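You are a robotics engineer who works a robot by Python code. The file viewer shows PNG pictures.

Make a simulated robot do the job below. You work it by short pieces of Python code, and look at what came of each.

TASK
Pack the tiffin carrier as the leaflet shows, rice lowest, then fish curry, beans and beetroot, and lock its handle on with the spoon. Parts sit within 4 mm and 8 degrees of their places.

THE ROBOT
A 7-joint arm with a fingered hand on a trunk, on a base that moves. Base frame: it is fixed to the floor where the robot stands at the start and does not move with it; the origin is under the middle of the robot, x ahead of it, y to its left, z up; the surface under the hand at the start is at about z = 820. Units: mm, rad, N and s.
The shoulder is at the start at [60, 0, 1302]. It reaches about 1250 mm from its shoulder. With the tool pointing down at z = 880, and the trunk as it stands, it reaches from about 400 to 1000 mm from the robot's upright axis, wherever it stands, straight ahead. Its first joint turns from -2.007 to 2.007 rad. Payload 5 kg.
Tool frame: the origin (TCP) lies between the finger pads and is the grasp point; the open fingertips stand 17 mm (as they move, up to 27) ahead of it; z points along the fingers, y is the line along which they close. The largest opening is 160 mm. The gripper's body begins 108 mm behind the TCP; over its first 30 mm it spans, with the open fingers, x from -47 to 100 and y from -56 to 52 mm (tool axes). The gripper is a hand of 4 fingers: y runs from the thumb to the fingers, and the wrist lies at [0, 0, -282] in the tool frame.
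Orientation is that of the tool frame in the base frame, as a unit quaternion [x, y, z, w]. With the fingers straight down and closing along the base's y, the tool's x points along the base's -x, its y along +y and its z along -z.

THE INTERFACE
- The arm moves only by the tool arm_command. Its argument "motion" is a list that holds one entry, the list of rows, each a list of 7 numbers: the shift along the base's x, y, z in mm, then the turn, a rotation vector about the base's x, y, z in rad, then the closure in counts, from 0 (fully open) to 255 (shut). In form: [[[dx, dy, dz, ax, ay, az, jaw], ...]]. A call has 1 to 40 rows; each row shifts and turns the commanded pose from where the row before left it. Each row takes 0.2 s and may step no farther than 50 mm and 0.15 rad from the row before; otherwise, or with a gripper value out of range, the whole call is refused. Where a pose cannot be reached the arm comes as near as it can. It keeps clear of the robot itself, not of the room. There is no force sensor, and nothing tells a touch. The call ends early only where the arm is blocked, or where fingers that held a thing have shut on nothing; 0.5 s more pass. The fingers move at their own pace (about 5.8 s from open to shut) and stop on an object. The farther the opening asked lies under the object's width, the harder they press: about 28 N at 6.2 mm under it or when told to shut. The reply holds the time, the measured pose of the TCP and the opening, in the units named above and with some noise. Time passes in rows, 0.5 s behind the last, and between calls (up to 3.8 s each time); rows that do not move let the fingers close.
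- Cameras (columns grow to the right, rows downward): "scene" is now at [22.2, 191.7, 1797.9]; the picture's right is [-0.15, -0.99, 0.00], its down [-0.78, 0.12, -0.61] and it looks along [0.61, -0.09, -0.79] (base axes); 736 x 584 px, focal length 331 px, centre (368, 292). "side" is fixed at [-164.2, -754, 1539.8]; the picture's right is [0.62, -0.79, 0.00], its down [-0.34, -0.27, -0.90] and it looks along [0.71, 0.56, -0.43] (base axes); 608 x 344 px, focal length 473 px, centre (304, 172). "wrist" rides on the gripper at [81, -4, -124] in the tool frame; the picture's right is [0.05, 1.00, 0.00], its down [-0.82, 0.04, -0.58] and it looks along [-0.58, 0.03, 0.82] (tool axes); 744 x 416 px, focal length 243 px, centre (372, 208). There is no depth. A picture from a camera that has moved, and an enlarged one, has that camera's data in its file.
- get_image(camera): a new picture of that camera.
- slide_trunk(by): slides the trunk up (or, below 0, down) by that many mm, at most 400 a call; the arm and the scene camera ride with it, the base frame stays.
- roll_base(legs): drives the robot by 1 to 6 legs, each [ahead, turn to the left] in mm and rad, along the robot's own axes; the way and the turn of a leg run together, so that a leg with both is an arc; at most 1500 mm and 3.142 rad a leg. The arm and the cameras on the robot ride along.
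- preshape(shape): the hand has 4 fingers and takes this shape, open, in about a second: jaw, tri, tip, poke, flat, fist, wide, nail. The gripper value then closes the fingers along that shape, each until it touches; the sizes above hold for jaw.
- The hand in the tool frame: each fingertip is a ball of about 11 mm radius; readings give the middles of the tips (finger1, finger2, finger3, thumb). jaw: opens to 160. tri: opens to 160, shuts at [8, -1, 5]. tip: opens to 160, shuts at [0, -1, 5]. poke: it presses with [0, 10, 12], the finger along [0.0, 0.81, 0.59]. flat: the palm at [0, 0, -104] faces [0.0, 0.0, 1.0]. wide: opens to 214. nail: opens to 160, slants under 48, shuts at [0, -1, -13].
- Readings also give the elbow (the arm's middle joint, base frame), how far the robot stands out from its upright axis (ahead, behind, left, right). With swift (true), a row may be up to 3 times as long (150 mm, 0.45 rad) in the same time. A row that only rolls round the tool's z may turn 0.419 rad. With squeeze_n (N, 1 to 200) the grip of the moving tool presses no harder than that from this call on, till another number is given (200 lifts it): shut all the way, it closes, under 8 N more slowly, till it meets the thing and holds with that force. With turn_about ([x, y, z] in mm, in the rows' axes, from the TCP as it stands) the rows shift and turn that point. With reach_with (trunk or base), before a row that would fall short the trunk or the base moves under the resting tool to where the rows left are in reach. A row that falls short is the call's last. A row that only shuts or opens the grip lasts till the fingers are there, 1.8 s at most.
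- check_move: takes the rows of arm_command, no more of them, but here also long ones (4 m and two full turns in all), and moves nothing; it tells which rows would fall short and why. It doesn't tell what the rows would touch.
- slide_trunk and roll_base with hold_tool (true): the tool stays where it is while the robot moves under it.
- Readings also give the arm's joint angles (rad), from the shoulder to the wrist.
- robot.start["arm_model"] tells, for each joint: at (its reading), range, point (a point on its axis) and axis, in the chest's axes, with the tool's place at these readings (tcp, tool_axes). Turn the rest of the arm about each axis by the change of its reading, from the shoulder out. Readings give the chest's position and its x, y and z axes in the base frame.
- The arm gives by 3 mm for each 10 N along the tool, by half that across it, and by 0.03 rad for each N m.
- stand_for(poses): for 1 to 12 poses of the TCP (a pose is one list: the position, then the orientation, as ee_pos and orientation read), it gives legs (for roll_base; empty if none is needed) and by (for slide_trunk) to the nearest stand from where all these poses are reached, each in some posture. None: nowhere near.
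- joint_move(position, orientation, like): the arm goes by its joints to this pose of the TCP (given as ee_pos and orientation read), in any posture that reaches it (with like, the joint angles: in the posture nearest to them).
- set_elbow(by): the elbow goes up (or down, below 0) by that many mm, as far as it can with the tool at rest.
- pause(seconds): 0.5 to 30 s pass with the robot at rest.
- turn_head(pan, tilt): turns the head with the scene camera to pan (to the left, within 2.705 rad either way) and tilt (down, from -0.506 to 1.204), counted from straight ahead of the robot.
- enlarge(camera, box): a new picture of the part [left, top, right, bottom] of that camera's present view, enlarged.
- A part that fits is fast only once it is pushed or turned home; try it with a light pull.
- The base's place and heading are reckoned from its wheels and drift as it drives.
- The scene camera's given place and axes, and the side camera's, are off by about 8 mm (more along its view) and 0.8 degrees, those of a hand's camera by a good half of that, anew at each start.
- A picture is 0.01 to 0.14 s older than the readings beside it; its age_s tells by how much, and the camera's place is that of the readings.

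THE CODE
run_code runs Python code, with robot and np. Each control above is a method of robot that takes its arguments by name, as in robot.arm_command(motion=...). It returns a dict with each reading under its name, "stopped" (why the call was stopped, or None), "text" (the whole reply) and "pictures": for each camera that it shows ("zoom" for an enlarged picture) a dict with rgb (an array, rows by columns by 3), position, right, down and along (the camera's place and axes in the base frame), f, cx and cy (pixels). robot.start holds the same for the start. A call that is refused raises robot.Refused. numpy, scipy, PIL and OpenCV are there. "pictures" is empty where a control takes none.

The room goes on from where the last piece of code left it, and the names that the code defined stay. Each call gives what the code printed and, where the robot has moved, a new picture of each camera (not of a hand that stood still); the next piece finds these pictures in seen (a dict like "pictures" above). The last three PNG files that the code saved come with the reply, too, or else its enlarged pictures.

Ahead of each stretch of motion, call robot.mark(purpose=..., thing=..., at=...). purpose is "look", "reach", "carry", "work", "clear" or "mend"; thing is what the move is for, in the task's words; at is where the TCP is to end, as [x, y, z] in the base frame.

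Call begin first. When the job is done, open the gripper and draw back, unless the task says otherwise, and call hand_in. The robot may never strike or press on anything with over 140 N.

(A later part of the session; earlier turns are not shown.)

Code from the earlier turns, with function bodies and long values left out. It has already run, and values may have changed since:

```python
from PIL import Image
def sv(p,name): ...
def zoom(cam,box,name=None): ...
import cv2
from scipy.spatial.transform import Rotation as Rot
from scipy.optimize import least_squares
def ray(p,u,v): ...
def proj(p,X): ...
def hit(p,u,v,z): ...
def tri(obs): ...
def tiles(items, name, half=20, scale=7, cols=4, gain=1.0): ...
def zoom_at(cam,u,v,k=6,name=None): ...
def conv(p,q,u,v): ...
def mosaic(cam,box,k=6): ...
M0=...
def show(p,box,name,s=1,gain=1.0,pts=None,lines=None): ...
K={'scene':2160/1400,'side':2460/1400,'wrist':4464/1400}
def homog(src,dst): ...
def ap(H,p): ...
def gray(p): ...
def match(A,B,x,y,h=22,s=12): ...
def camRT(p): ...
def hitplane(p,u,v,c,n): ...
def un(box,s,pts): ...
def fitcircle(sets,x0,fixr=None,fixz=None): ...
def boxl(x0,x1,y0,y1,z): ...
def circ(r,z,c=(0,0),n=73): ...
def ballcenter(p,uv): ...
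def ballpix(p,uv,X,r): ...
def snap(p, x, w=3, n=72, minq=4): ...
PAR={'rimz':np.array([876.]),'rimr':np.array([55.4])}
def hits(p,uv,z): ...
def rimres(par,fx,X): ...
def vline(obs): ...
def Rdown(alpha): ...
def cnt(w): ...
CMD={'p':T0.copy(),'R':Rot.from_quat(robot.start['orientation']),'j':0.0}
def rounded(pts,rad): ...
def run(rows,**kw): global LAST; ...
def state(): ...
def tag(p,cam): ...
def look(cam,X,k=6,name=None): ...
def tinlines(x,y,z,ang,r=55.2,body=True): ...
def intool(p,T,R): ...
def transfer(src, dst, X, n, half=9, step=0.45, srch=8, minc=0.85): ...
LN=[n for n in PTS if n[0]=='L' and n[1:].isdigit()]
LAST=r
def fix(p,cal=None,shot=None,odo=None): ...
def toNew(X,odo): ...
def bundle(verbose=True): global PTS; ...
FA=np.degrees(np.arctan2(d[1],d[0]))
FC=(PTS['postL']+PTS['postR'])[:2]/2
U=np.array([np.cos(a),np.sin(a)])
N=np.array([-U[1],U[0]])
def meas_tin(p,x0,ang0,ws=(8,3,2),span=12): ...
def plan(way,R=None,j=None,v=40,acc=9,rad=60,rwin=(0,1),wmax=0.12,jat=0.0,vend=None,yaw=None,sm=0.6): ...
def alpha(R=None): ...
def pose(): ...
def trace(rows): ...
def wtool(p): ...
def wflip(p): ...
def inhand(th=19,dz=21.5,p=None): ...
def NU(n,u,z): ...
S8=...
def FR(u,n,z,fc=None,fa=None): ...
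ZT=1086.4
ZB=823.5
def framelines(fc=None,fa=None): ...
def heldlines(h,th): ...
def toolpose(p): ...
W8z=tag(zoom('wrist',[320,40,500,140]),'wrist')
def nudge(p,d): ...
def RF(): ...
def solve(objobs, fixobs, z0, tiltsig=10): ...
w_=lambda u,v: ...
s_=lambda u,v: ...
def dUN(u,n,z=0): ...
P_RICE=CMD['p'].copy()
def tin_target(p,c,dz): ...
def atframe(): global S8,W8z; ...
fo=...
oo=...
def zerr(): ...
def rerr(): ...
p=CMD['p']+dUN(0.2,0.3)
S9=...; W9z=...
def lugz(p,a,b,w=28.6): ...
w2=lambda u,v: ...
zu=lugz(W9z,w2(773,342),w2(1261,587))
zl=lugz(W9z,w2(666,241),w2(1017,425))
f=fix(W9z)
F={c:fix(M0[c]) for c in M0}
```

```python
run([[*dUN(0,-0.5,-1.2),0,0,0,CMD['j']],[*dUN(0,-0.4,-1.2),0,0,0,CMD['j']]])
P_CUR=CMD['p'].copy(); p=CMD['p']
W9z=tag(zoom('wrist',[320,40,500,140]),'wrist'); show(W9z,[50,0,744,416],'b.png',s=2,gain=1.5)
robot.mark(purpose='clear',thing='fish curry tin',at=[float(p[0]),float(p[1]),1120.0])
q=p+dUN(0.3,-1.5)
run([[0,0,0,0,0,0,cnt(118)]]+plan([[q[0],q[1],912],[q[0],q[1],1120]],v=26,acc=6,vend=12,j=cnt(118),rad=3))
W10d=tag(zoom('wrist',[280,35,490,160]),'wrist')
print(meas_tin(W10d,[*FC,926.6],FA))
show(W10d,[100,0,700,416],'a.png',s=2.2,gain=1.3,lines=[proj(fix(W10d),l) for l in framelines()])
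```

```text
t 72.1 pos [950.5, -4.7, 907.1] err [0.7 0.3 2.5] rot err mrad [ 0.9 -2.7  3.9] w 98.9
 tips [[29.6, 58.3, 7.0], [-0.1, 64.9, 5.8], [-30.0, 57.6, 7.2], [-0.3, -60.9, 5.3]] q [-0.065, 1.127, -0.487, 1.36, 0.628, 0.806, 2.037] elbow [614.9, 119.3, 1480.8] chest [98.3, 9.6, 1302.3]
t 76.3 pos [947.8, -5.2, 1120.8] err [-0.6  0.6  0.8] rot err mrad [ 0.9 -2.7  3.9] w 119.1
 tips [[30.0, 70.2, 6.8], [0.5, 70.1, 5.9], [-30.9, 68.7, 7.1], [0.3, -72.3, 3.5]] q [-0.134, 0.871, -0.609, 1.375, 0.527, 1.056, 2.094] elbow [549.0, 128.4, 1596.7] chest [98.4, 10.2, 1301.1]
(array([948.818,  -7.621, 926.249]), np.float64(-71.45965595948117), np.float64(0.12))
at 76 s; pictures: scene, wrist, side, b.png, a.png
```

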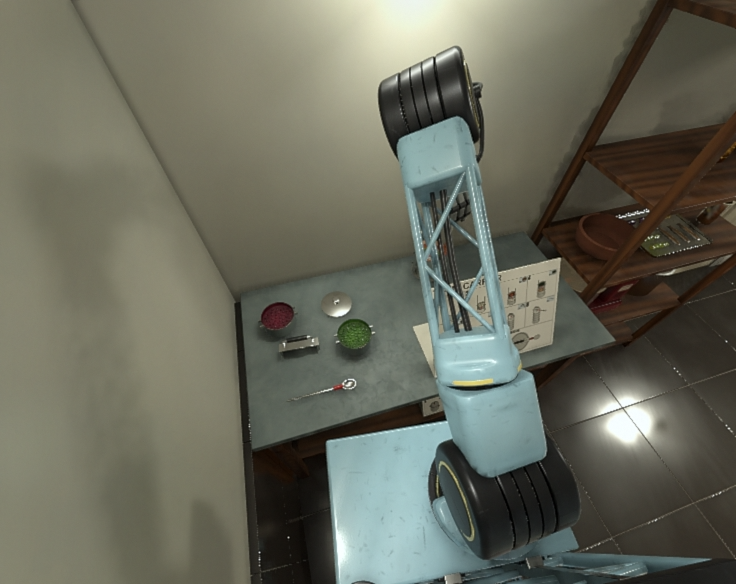

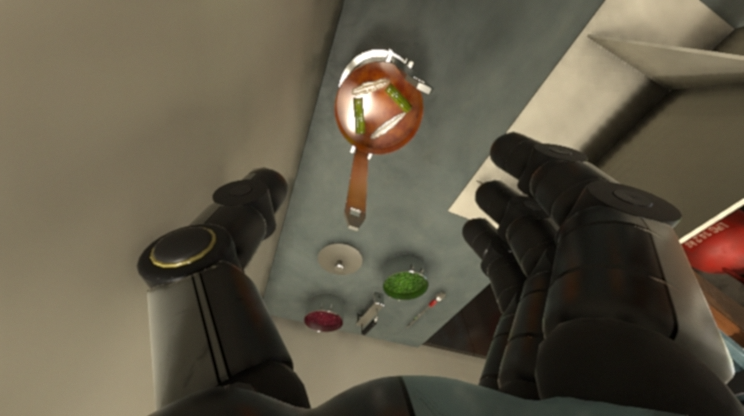

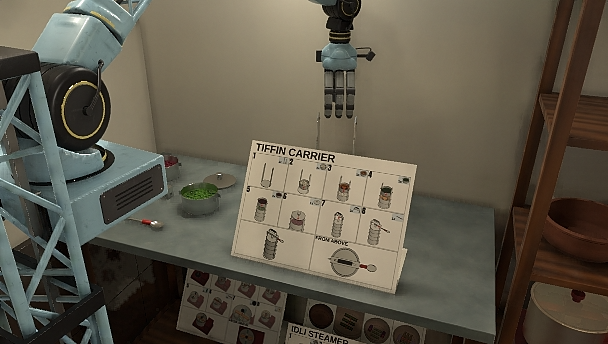

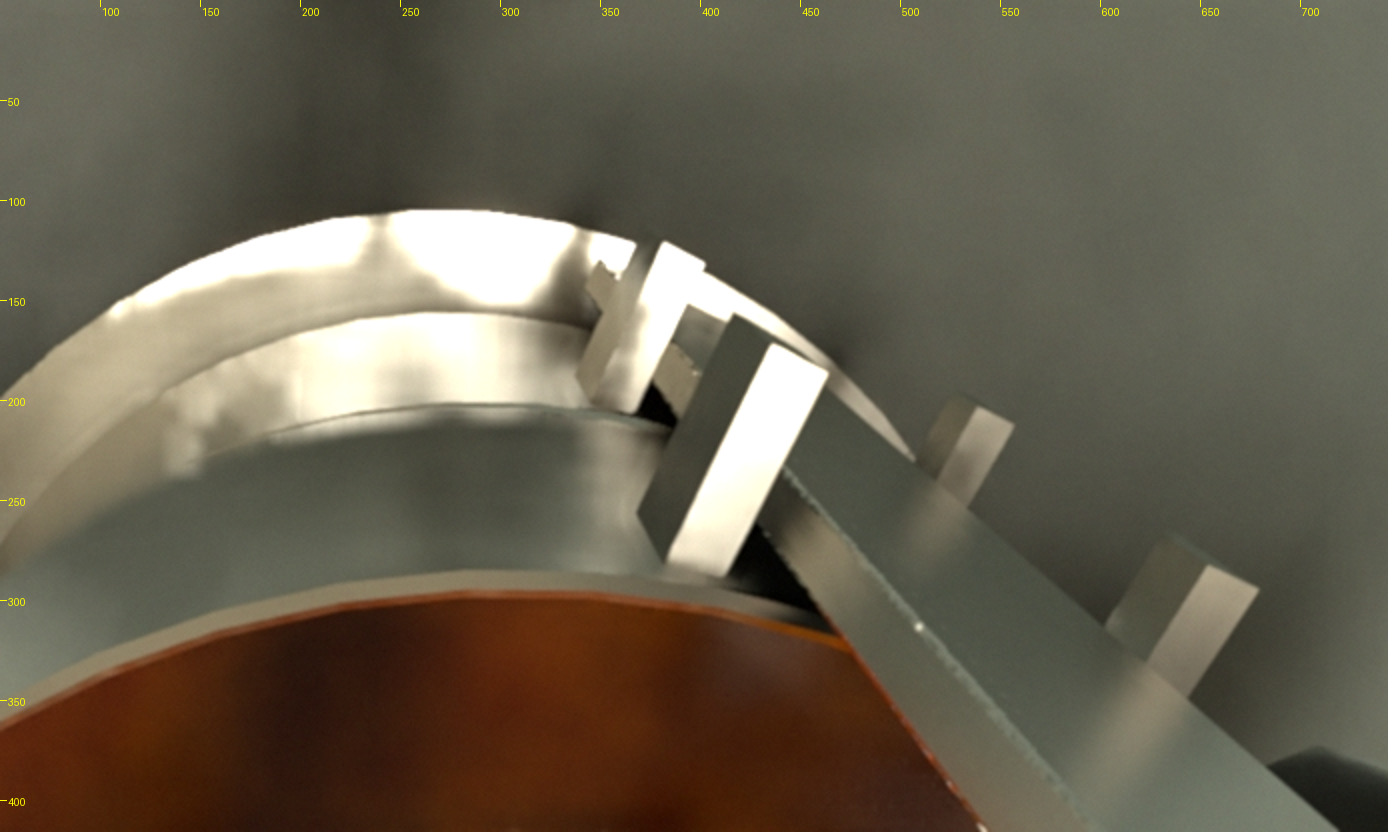

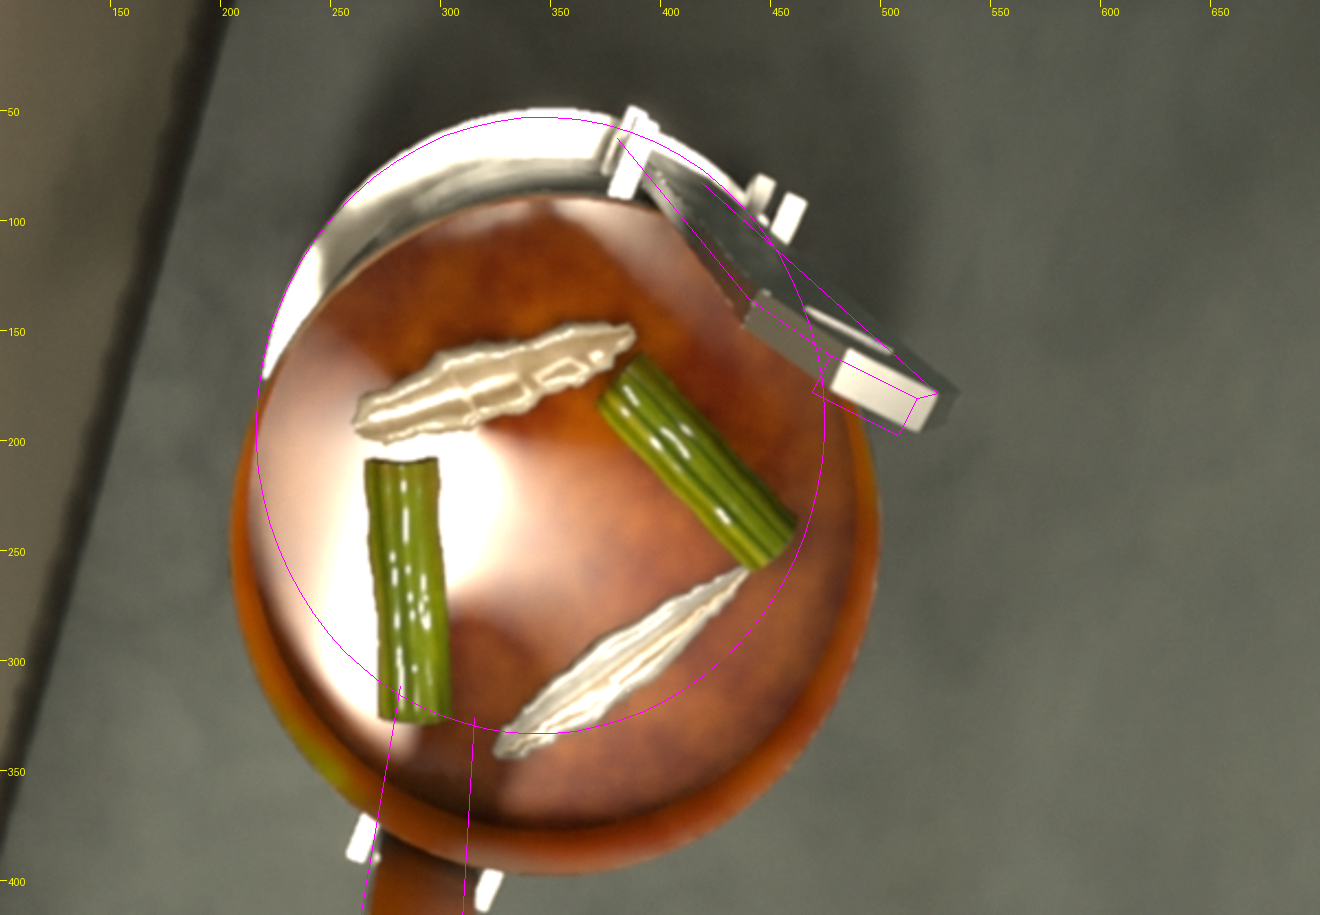

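```python
bx_,by_=PAR['beans']
robot.mark(purpose='reach',thing='beans tin',at=[float(bx_),float(by_),853.5])
rows=plan([[bx_,by_,1128],[bx_,by_,908]],R=Rdown(FA+19.6),j=cnt(128),rad=[140],jat=0.3); trace(rows)
ck=robot.check_move(motion=[rows])['text']; print(ck)
if 'every row' in ck:
    run(rows)
    W11=tag(zoom('wrist',[220,60,550,245]),'wrist'); c,a,e=meas_tin(W11,[bx_,by_,875],-71.8); print(c,a,e)
    show(W11,[150,0,600,416],'a.png',s=2,gain=1.3,lines=[proj(fix(W11),l) for l in tinlines(*c,a,body=False)])
    C=look('scene',[*FC,950]); show(C,[200,60,540,520],'b.png',s=3,gain=1.8)
```

```text
N 896 U 297 z 1120 a -52 j 67 | N 887 U 285 z 1120 a -52 j 67 | N 875 U 265 z 1121 a -52 j 67 | N 857 U 237 z 1121 a -52 j 67 | N 836 U 205 z 1122 a -52 j 67 | N 814 U 172 z 1123 a -52 j 67 | N 793 U 139 z 1124 a -52 j 51 | N 772 U 106 z 1124 a -52 j 51 | N 750 U 74 z 1125 a -52 j 51 | N 729 U 41 z 1124 a -52 j 51 | N 709 U 9 z 1114 a -52 j 51 | N 691 U -18 z 1093 a -52 j 51 | N 679 U -37 z 1062 a -52 j 51 | N 673 U -46 z 1024 a -52 j 51 | N 671 U -49 z 985 a -52 j 51 | N 671 U -49 z 953 a -52 j 51 | N 671 U -49 z 929 a -52 j 51 | N 671 U -49 z 914 a -52 j 51 | N 671 U -49 z 908 a -52 j 51 | 
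every row is in reach
fingertips at the last pose, as now bent (base frame): [[585.0, 190.0, 901.0], [567.0, 213.0, 902.0], [549.0, 238.0, 901.0], [679.0, 301.0, 904.0]]
t 80.5 pos [622.5, 257.6, 906.9] err [ 0.4  1.4 -1.1] rot err mrad [-0.9 -1.8  3.6] w 126.7
 tips [[30.3, 74.2, 7.4], [0.8, 74.4, 6.9], [-29.7, 72.9, 7.1], [0.5, -76.9, 4.8]] q [-0.543, 0.798, -0.307, 2.152, 0.801, 0.304, 2.217] elbow [453.1, 268.7, 1619.5] chest [98.5, 10.3, 1301.2]
[621.896 256.441 873.47 ] -71.60000000000069 0.13
at 80 s; pictures: scene, wrist, side, a.png, b.png
```

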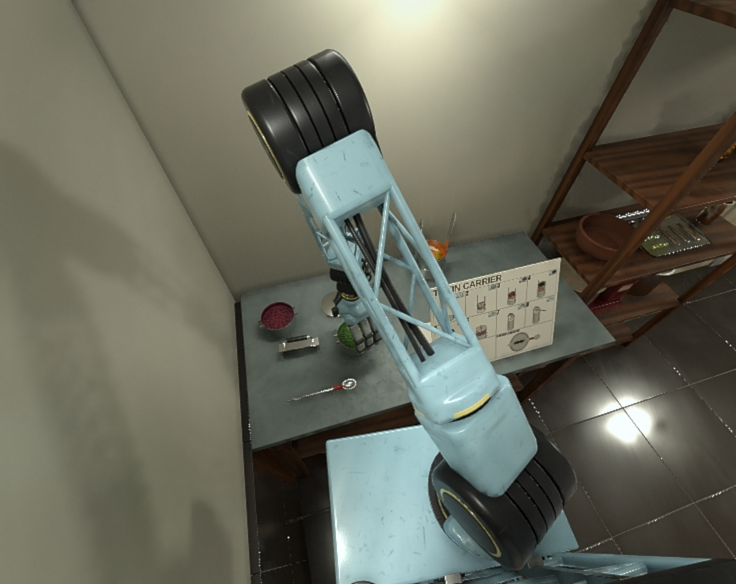

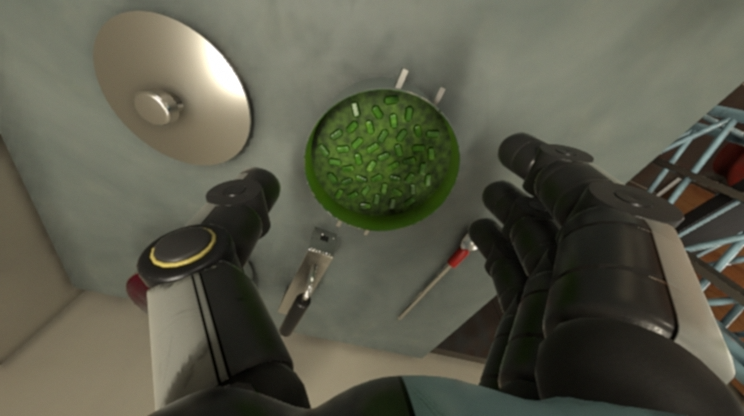

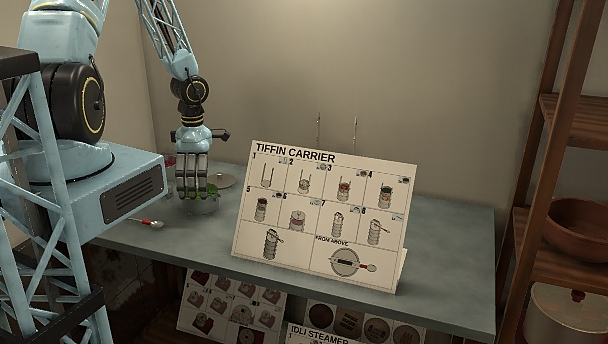

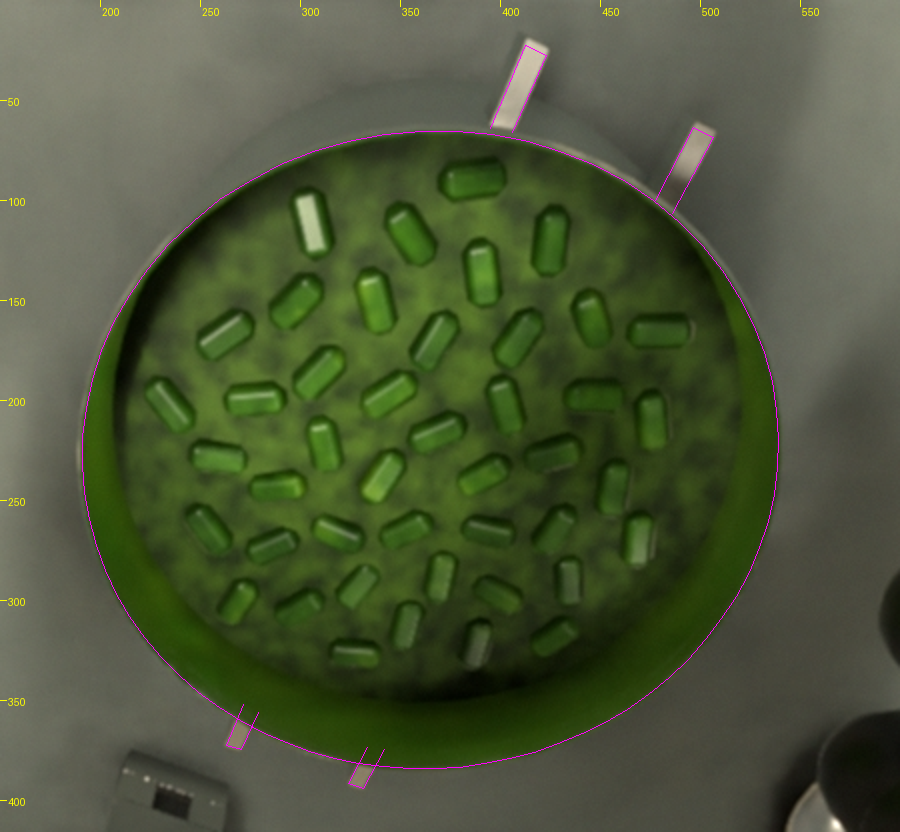

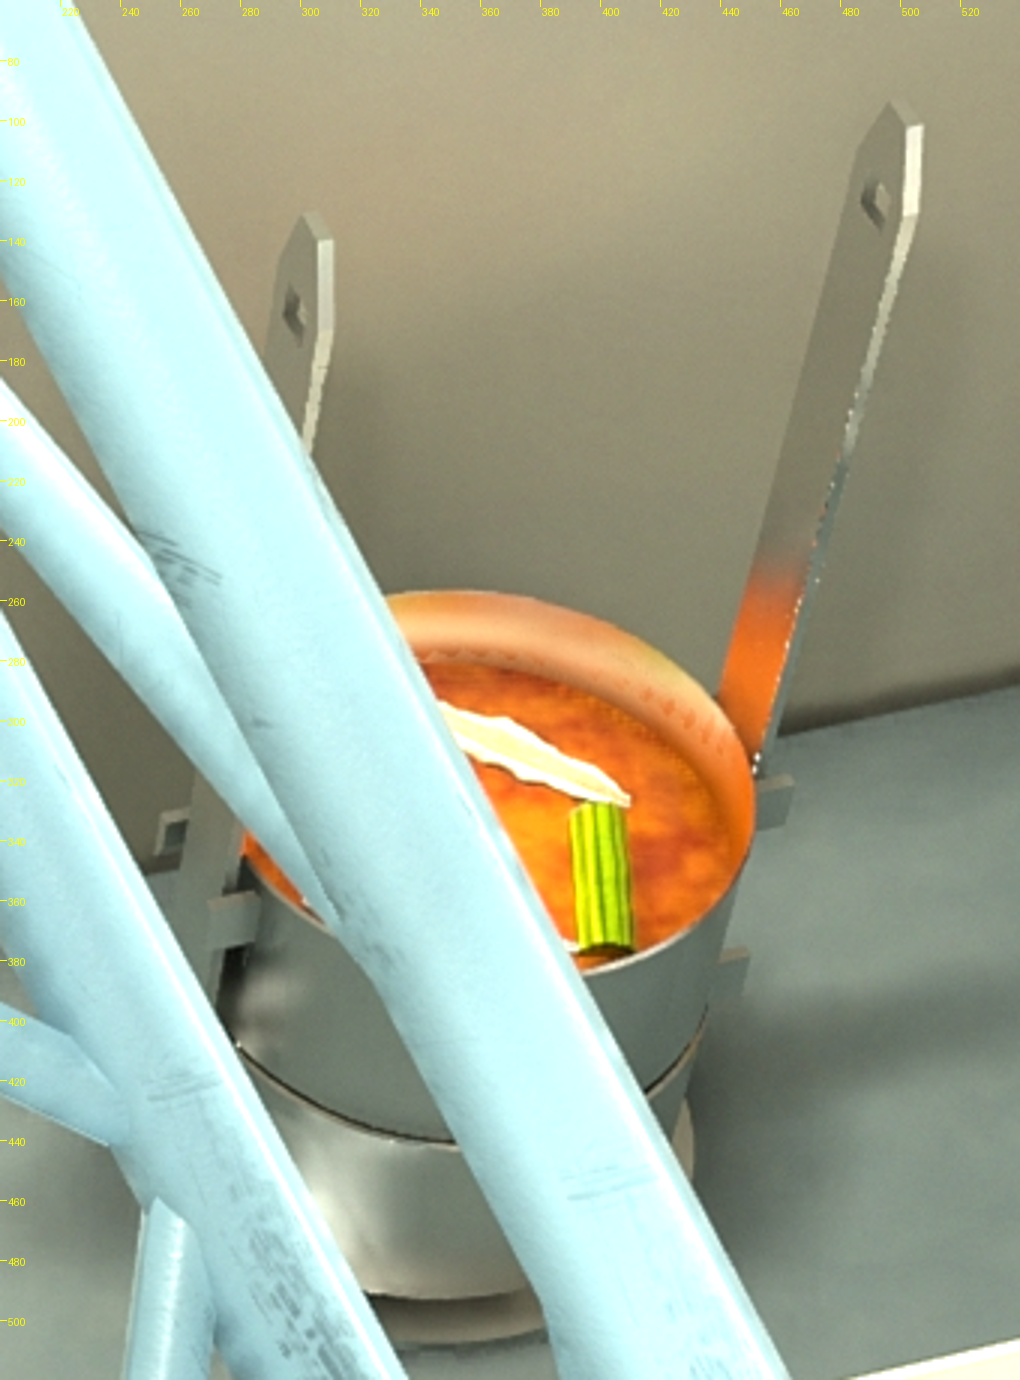

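```python
def align(p,obs):
    # turn the camera a little so that the known points land on their pixels
    f=fix(p); s=least_squares(lambda d:np.r_[np.concatenate([proj(nudge(f,d),X)[0]-uv for uv,X in obs]),d[:3]/1.2,d[3:]/2],np.zeros(6)); return nudge(f,s.x)
c_=lambda u,v:un([200,60],3,(u,v))
Cf=align(C,[(c_(317,226),PTS['postL']),(c_(905,113),PTS['postR'])])
def zon(f,uv,u,n): return least_squares(lambda z:proj(f,FR(u,n,z[0]))[0]-uv,[900.]).x[0]
print([zon(Cf,c_(*q),64.5,-14.3) for q in[(793,784),(749,957)]],zon(Cf,c_(209,908),-64.5,-14.3),zon(Cf,c_(159,815),-64.5,14.3))
show(C,[230,230,490,520],'b.png',s=4.5,gain=1.8,lines=[proj(Cf,circ(55.2,z,FC)) for z in(878.6,927.8)])
print(fitcircle([(Cf,un([200,60],3,[(460,590),(600,615),(700,680),(756,800),(720,903),(590,975),(300,915)]))],[*FC,928,55],fixr=55.3,fixz=928))
Wl=tag(zoom('wrist',[40,0,340,170]),'wrist'); Wh=tag(mosaic('wrist',[270,215,490,345]),'wrist')
show(Wh,[0,0,1320,780],'a.png',s=1.1,gain=1.5)
```

```text
[np.float64(922.3560216601167), np.float64(870.497718030235)] 923.6025146333291 921.9060090727075
(array([949.641,  -7.63 , 928.   ,  55.302]), np.float64(0.39))
at 80 s; pictures: b.png, a.png
```

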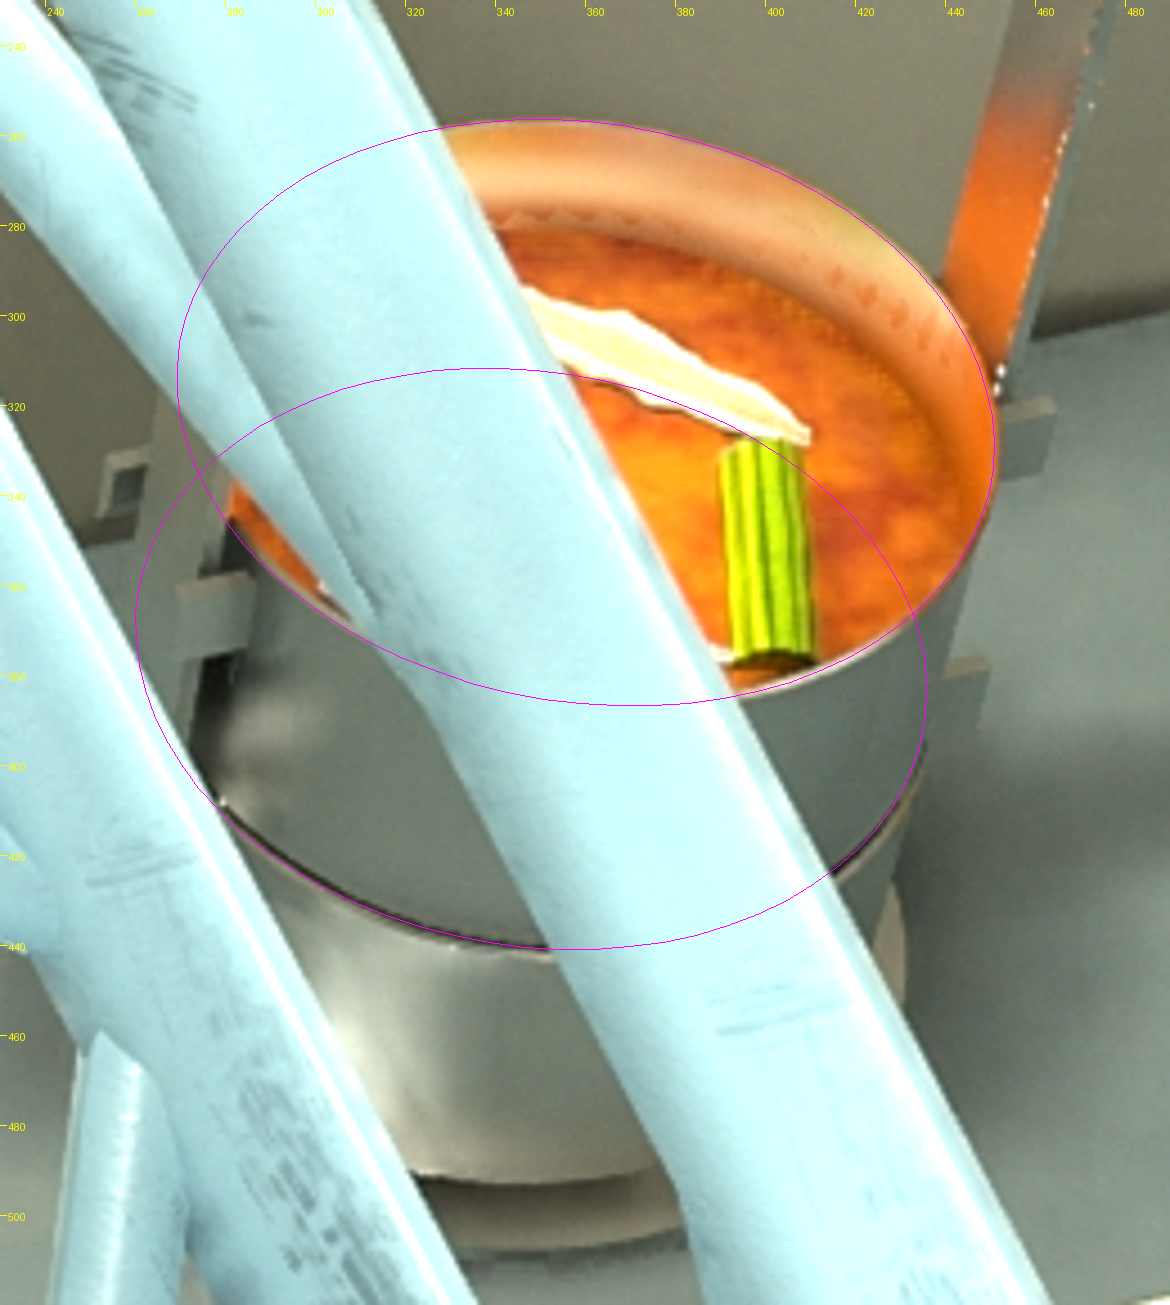

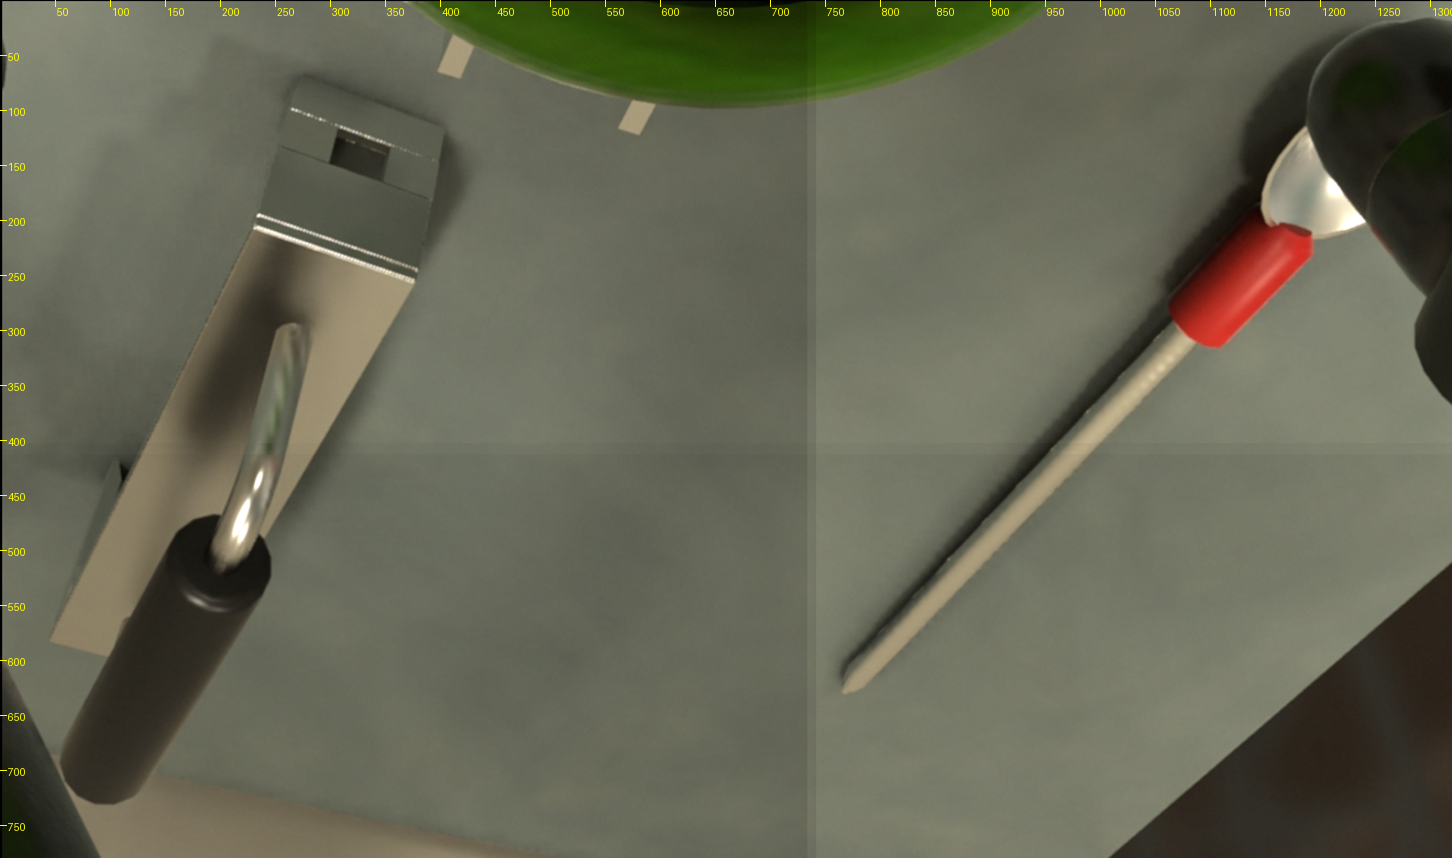

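```python
LP=np.array([PTS[n] for n in LN]); Lc=LP.mean(0); Ln=np.linalg.svd(LP-Lc)[2][2]
e1=np.r_[U,0]; e1-=Ln*(e1@Ln); e1/=np.linalg.norm(e1); e2=np.cross(Ln,e1); e2*=-np.sign(e2[2])
def rectleaf(p,X,hw,hh,step=0.08):
    A,B=np.meshgrid(np.arange(-hw,hw,step),np.arange(-hh,hh,step)); uv=proj(fix(p),X+A.reshape(-1,1)*e1+B.reshape(-1,1)*e2)-.5
    return {'rgb':cv2.remap(np.asarray(p['rgb']),uv[:,0].reshape(A.shape).astype(np.float32),uv[:,1].reshape(A.shape).astype(np.float32),cv2.INTER_CUBIC)}
X=hitplane(F['side'],585*K['side'],662*K['side'],Lc,Ln); q=rectleaf(M0['wrist'],X,38,52); show(q,[0,0,950,1300],'a.png',gain=1.4)
X=hitplane(F['side'],860*K['side'],726*K['side'],Lc,Ln); q=rectleaf(M0['side'],X,65,44,0.1); show(q,[0,0,1300,880],'b.png',gain=1.4)
g=np.asarray(S8['rgb']).astype(float)[170:250,175:300]; g=(g-g.min())/(np.percentile(g,99)-g.min())*255
Image.fromarray(np.clip((g-60)*1.3,0,255).astype('uint8')).resize((1250,800),Image.BICUBIC).save('c.png')
```

```text
at 80 s; pictures: a.png, b.png, c.png
```

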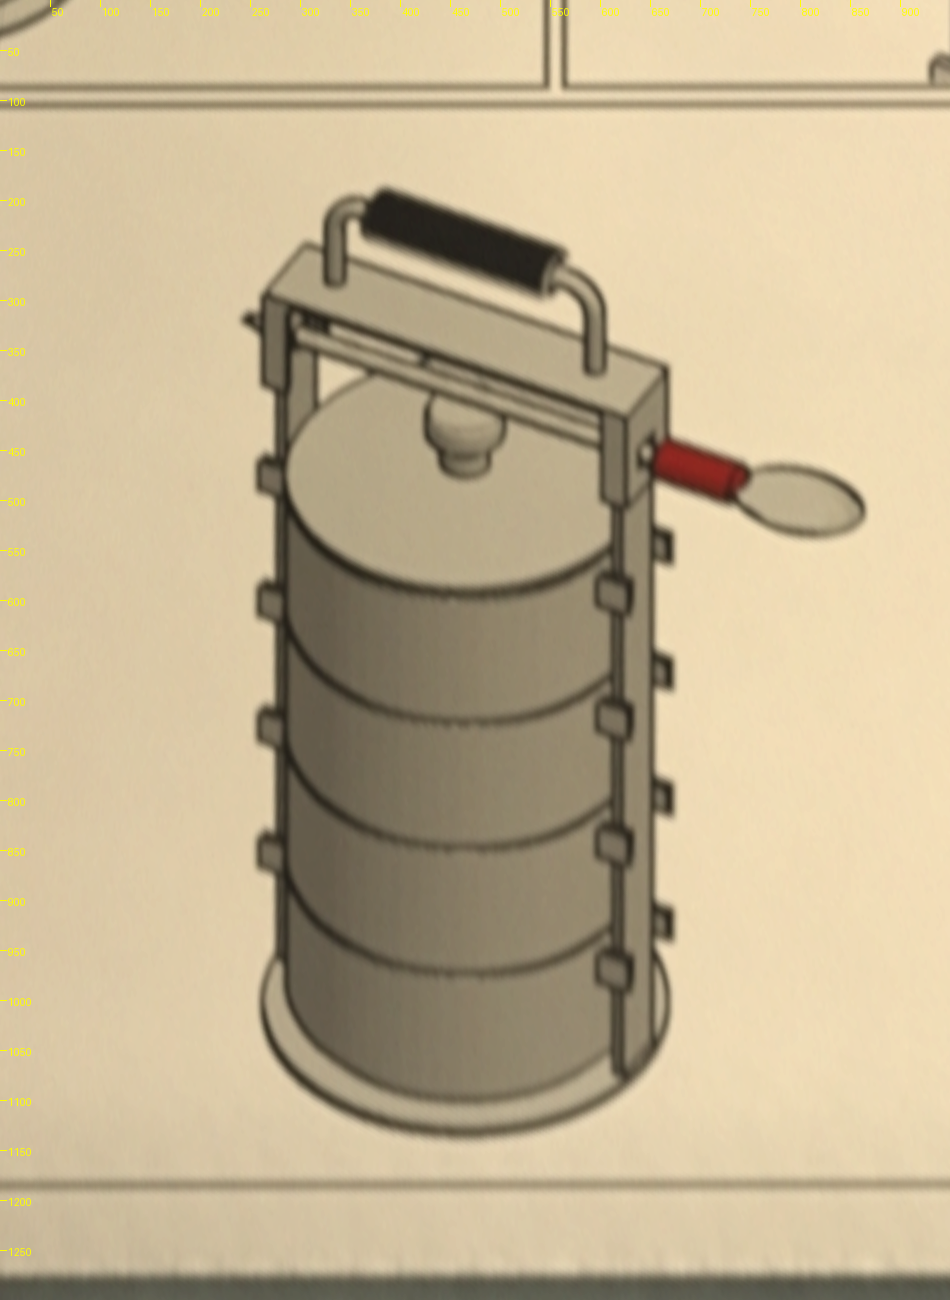

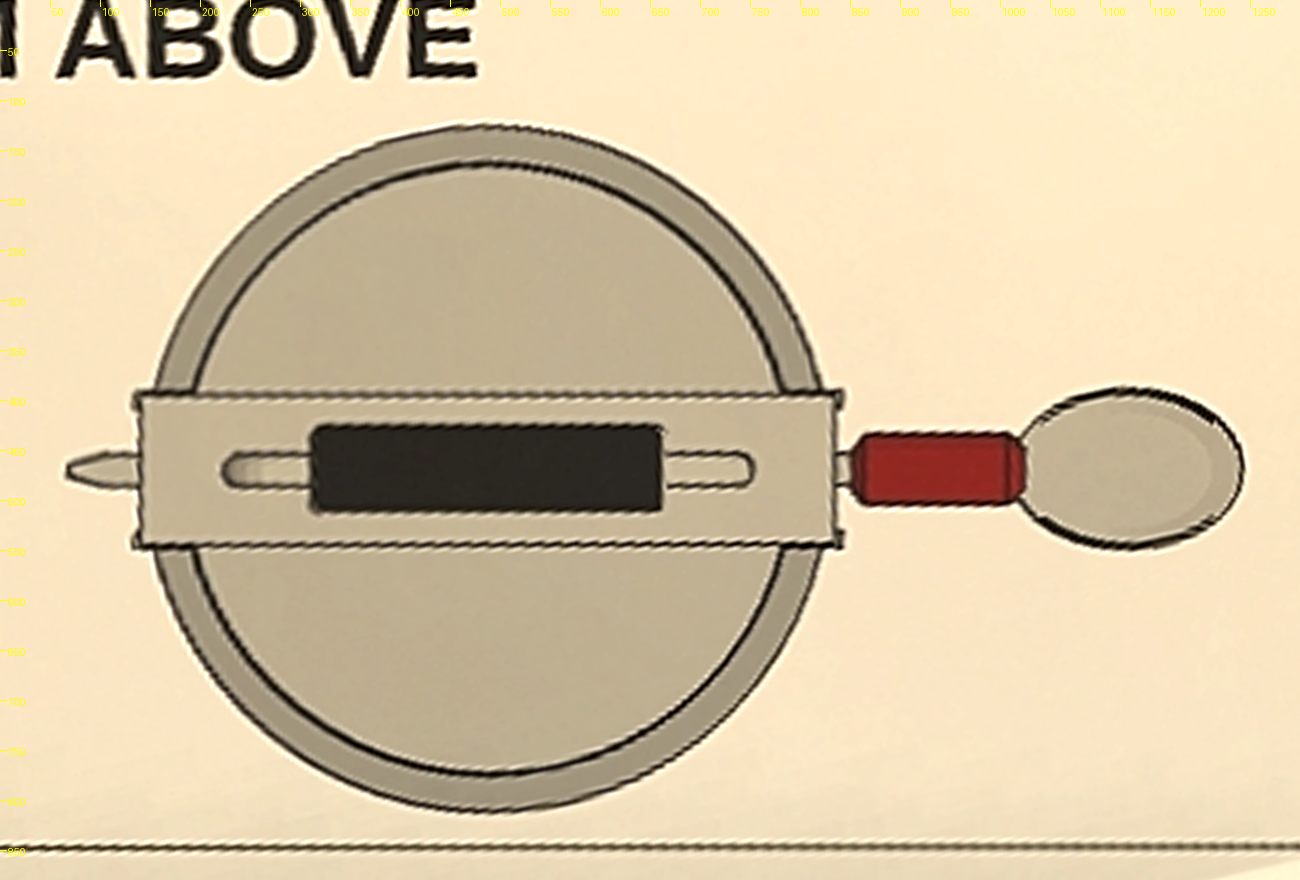

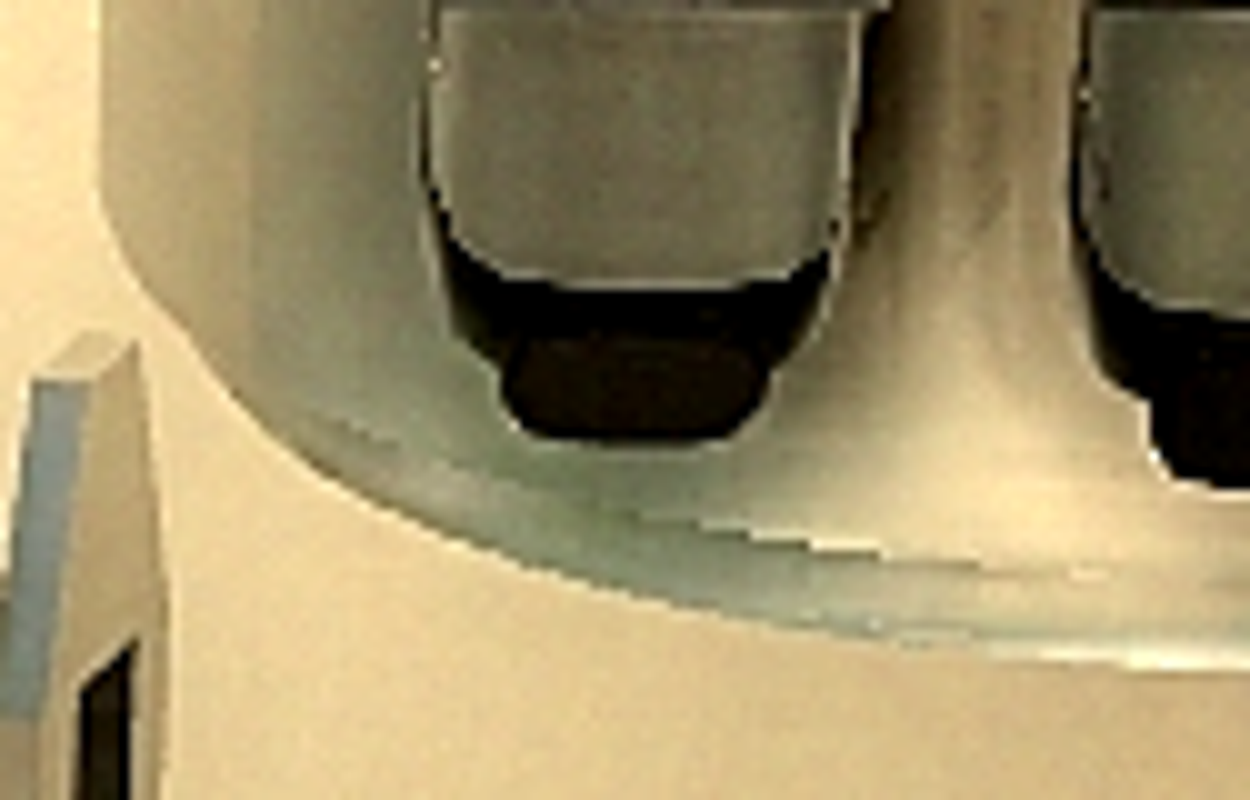

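```python
g=tin_target(W11,c,-33)
robot.mark(purpose='reach',thing='beans tin',at=[float(g[0]),float(g[1]),854.0])
rows=plan([[g[0],g[1],897],[g[0],g[1],854]],R=Rdown(a+19.6),v=16,acc=6,rad=6,rwin=(0,0.5))
run(rows+[[0,0,0,0,0,0,cnt(100)],[0,0,0,0,0,0,cnt(90)]],squeeze_n=28)
W12,h0,th=inhand()
if 93<LAST['gripper_width']<104 and np.linalg.norm(h0[:2])<5:
    robot.mark(purpose='carry',thing='beans tin',at=[float(P_RICE[0]),float(P_RICE[1]),957.0])
    p=CMD['p']; run(plan([[p[0],p[1],875]],v=9,acc=3,vend=5))
    W12,h1,th=inhand()
```

```text
tool-rel [621.036 257.104 872.83 ] world [621.896 256.441 873.47 ]
t 83.8 pos [620.5, 257.3, 853.1] err [-1.   0.5 -0.9] rot err mrad [-2.7  3.6  2.6] w 95.9
 tips [[30.1, 56.0, 6.1], [0.2, 62.7, 5.7], [-30.7, 54.6, 7.1], [-0.4, -62.9, 4.4]] q [-0.461, 0.895, -0.206, 2.119, 0.855, 0.213, 2.155] elbow [492.7, 267.4, 1579.7] chest [98.4, 10.2, 1301.1]
tin in tool [ -0.001   1.425 -19.786] theta 19.5 fit 0.15
t 85.2 pos [621.3, 257.7, 875.3] err [-0.2  0.9  0.3] rot err mrad [-0.9 -1.8 -0.9] w 95.7
 tips [[30.1, 56.0, 6.1], [0.2, 62.7, 5.7], [-29.0, 53.0, 7.0], [-0.4, -62.9, 4.4]] q [-0.492, 0.857, -0.244, 2.133, 0.843, 0.246, 2.173] elbow [476.0, 267.5, 1596.4] chest [98.3, 10.4, 1301.1]
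tin in tool [  0.064   1.288 -19.762] theta 19.5 fit 0.15
at 85 s; pictures: scene, wrist, side, 291_zoom.png, 293_zoom.png
```

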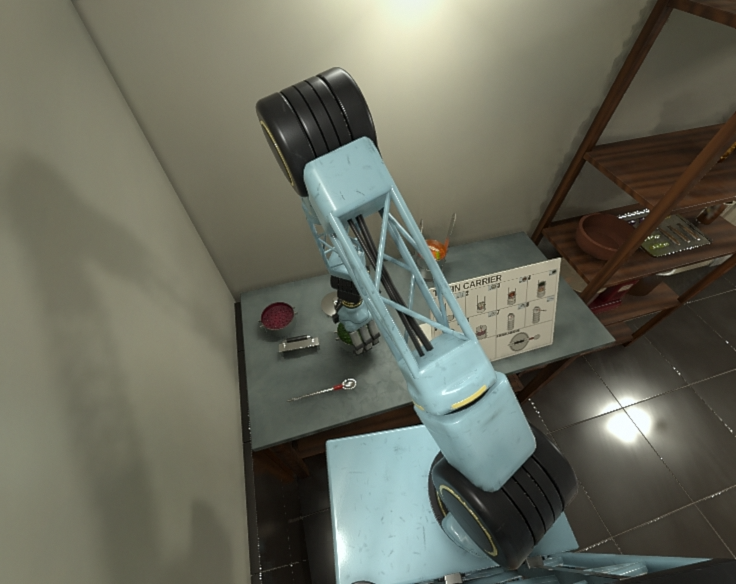

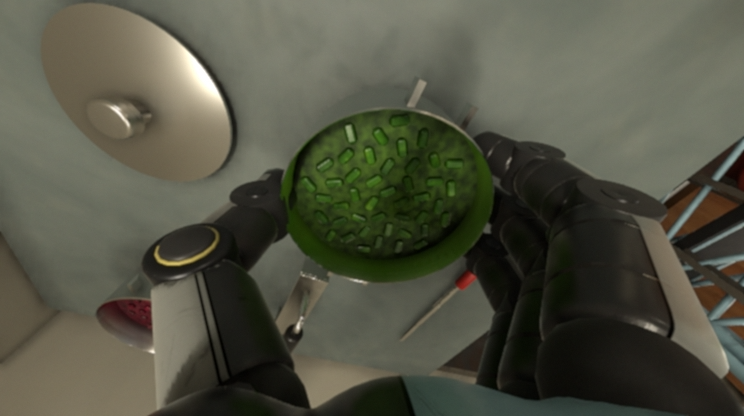

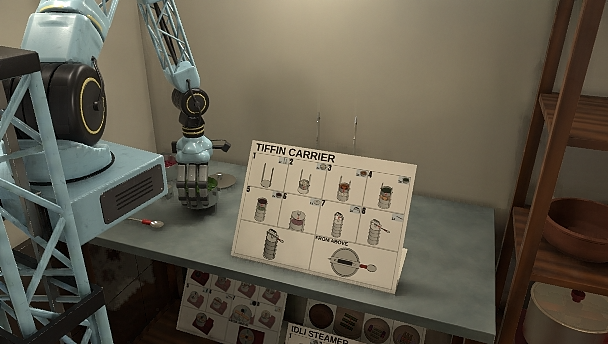

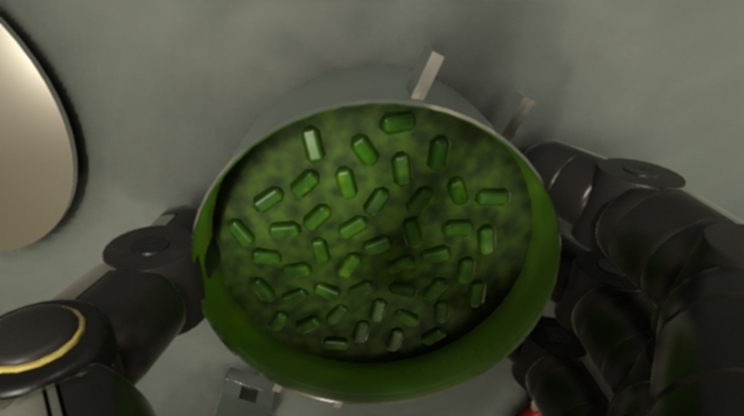

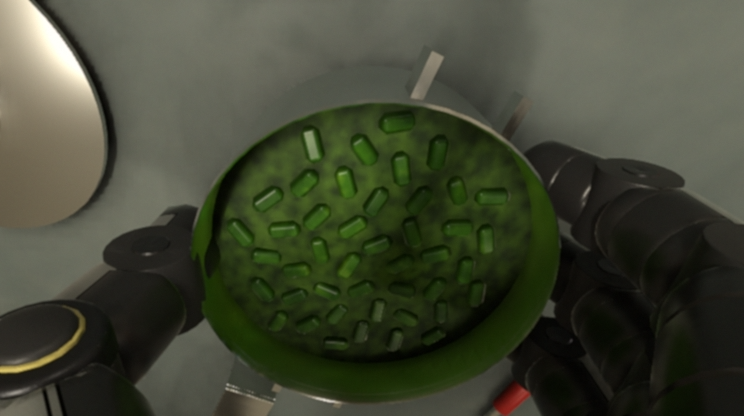

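```python
Rt=Rdown(FA+19.6); tp=P_RICE-Rt.apply([0.6,0.7,0]); p=CMD['p']
robot.mark(purpose='carry',thing='beans tin',at=[float(tp[0]),float(tp[1]),957.0])
rows=plan([NU(725,-10,1147),[tp[0],tp[1],1145],[tp[0],tp[1],1129]],R=Rt,v=36,acc=6,rad=[130,40]); trace(rows)
ck=robot.check_move(motion=[rows])['text']; print(ck)
if 'every row' in ck:
    run(rows); W8,h2,th=inhand(); atframe()
```

```text
N 671 U -49 z 879 a -52 j 112 | N 673 U -47 z 889 a -52 j 112 | N 676 U -45 z 904 a -52 j 112 | N 681 U -42 z 925 a -52 j 112 | N 686 U -38 z 951 a -52 j 112 | N 692 U -34 z 983 a -52 j 112 | N 699 U -29 z 1017 a -52 j 112 | N 707 U -22 z 1051 a -52 j 112 | N 717 U -10 z 1082 a -52 j 112 | N 730 U 8 z 1109 a -52 j 112 | N 746 U 31 z 1129 a -52 j 112 | N 763 U 59 z 1141 a -52 j 112 | N 780 U 89 z 1146 a -52 j 112 | N 797 U 119 z 1146 a -52 j 112 | N 814 U 150 z 1146 a -52 j 112 | N 831 U 180 z 1146 a -52 j 112 | N 848 U 211 z 1146 a -52 j 112 | N 864 U 240 z 1145 a -52 j 112 | N 878 U 264 z 1145 a -52 j 112 | N 888 U 282 z 1144 a -52 j 112 | N 895 U 296 z 1140 a -52 j 112 | N 899 U 301 z 1133 a -52 j 112 | N 899 U 302 z 1129 a -52 j 112 | 
every row is in reach
fingertips at the last pose, as now bent (base frame): [[922.0, -63.0, 1123.0], [898.0, -44.0, 1123.0], [887.0, -14.0, 1122.0], [998.0, 34.0, 1125.0]]
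t 90.2 pos [948.9, -5.9, 1128.3] err [ 0.6 -0.4 -0.7] rot err mrad [-0.9 -1.8  3.6] w 95.6
 tips [[30.1, 56.0, 6.1], [0.2, 62.7, 5.7], [-29.0, 53.0, 7.0], [0.4, -64.2, 3.5]] q [-0.145, 0.871, -0.632, 1.367, 0.539, 1.077, 2.096] elbow [545.4, 130.7, 1598.4] chest [98.5, 10.0, 1301.2]
tin in tool [  0.101   1.186 -19.912] theta 19.5 fit 0.15
at 90 s; pictures: scene, wrist, side, b.png, c.png
```

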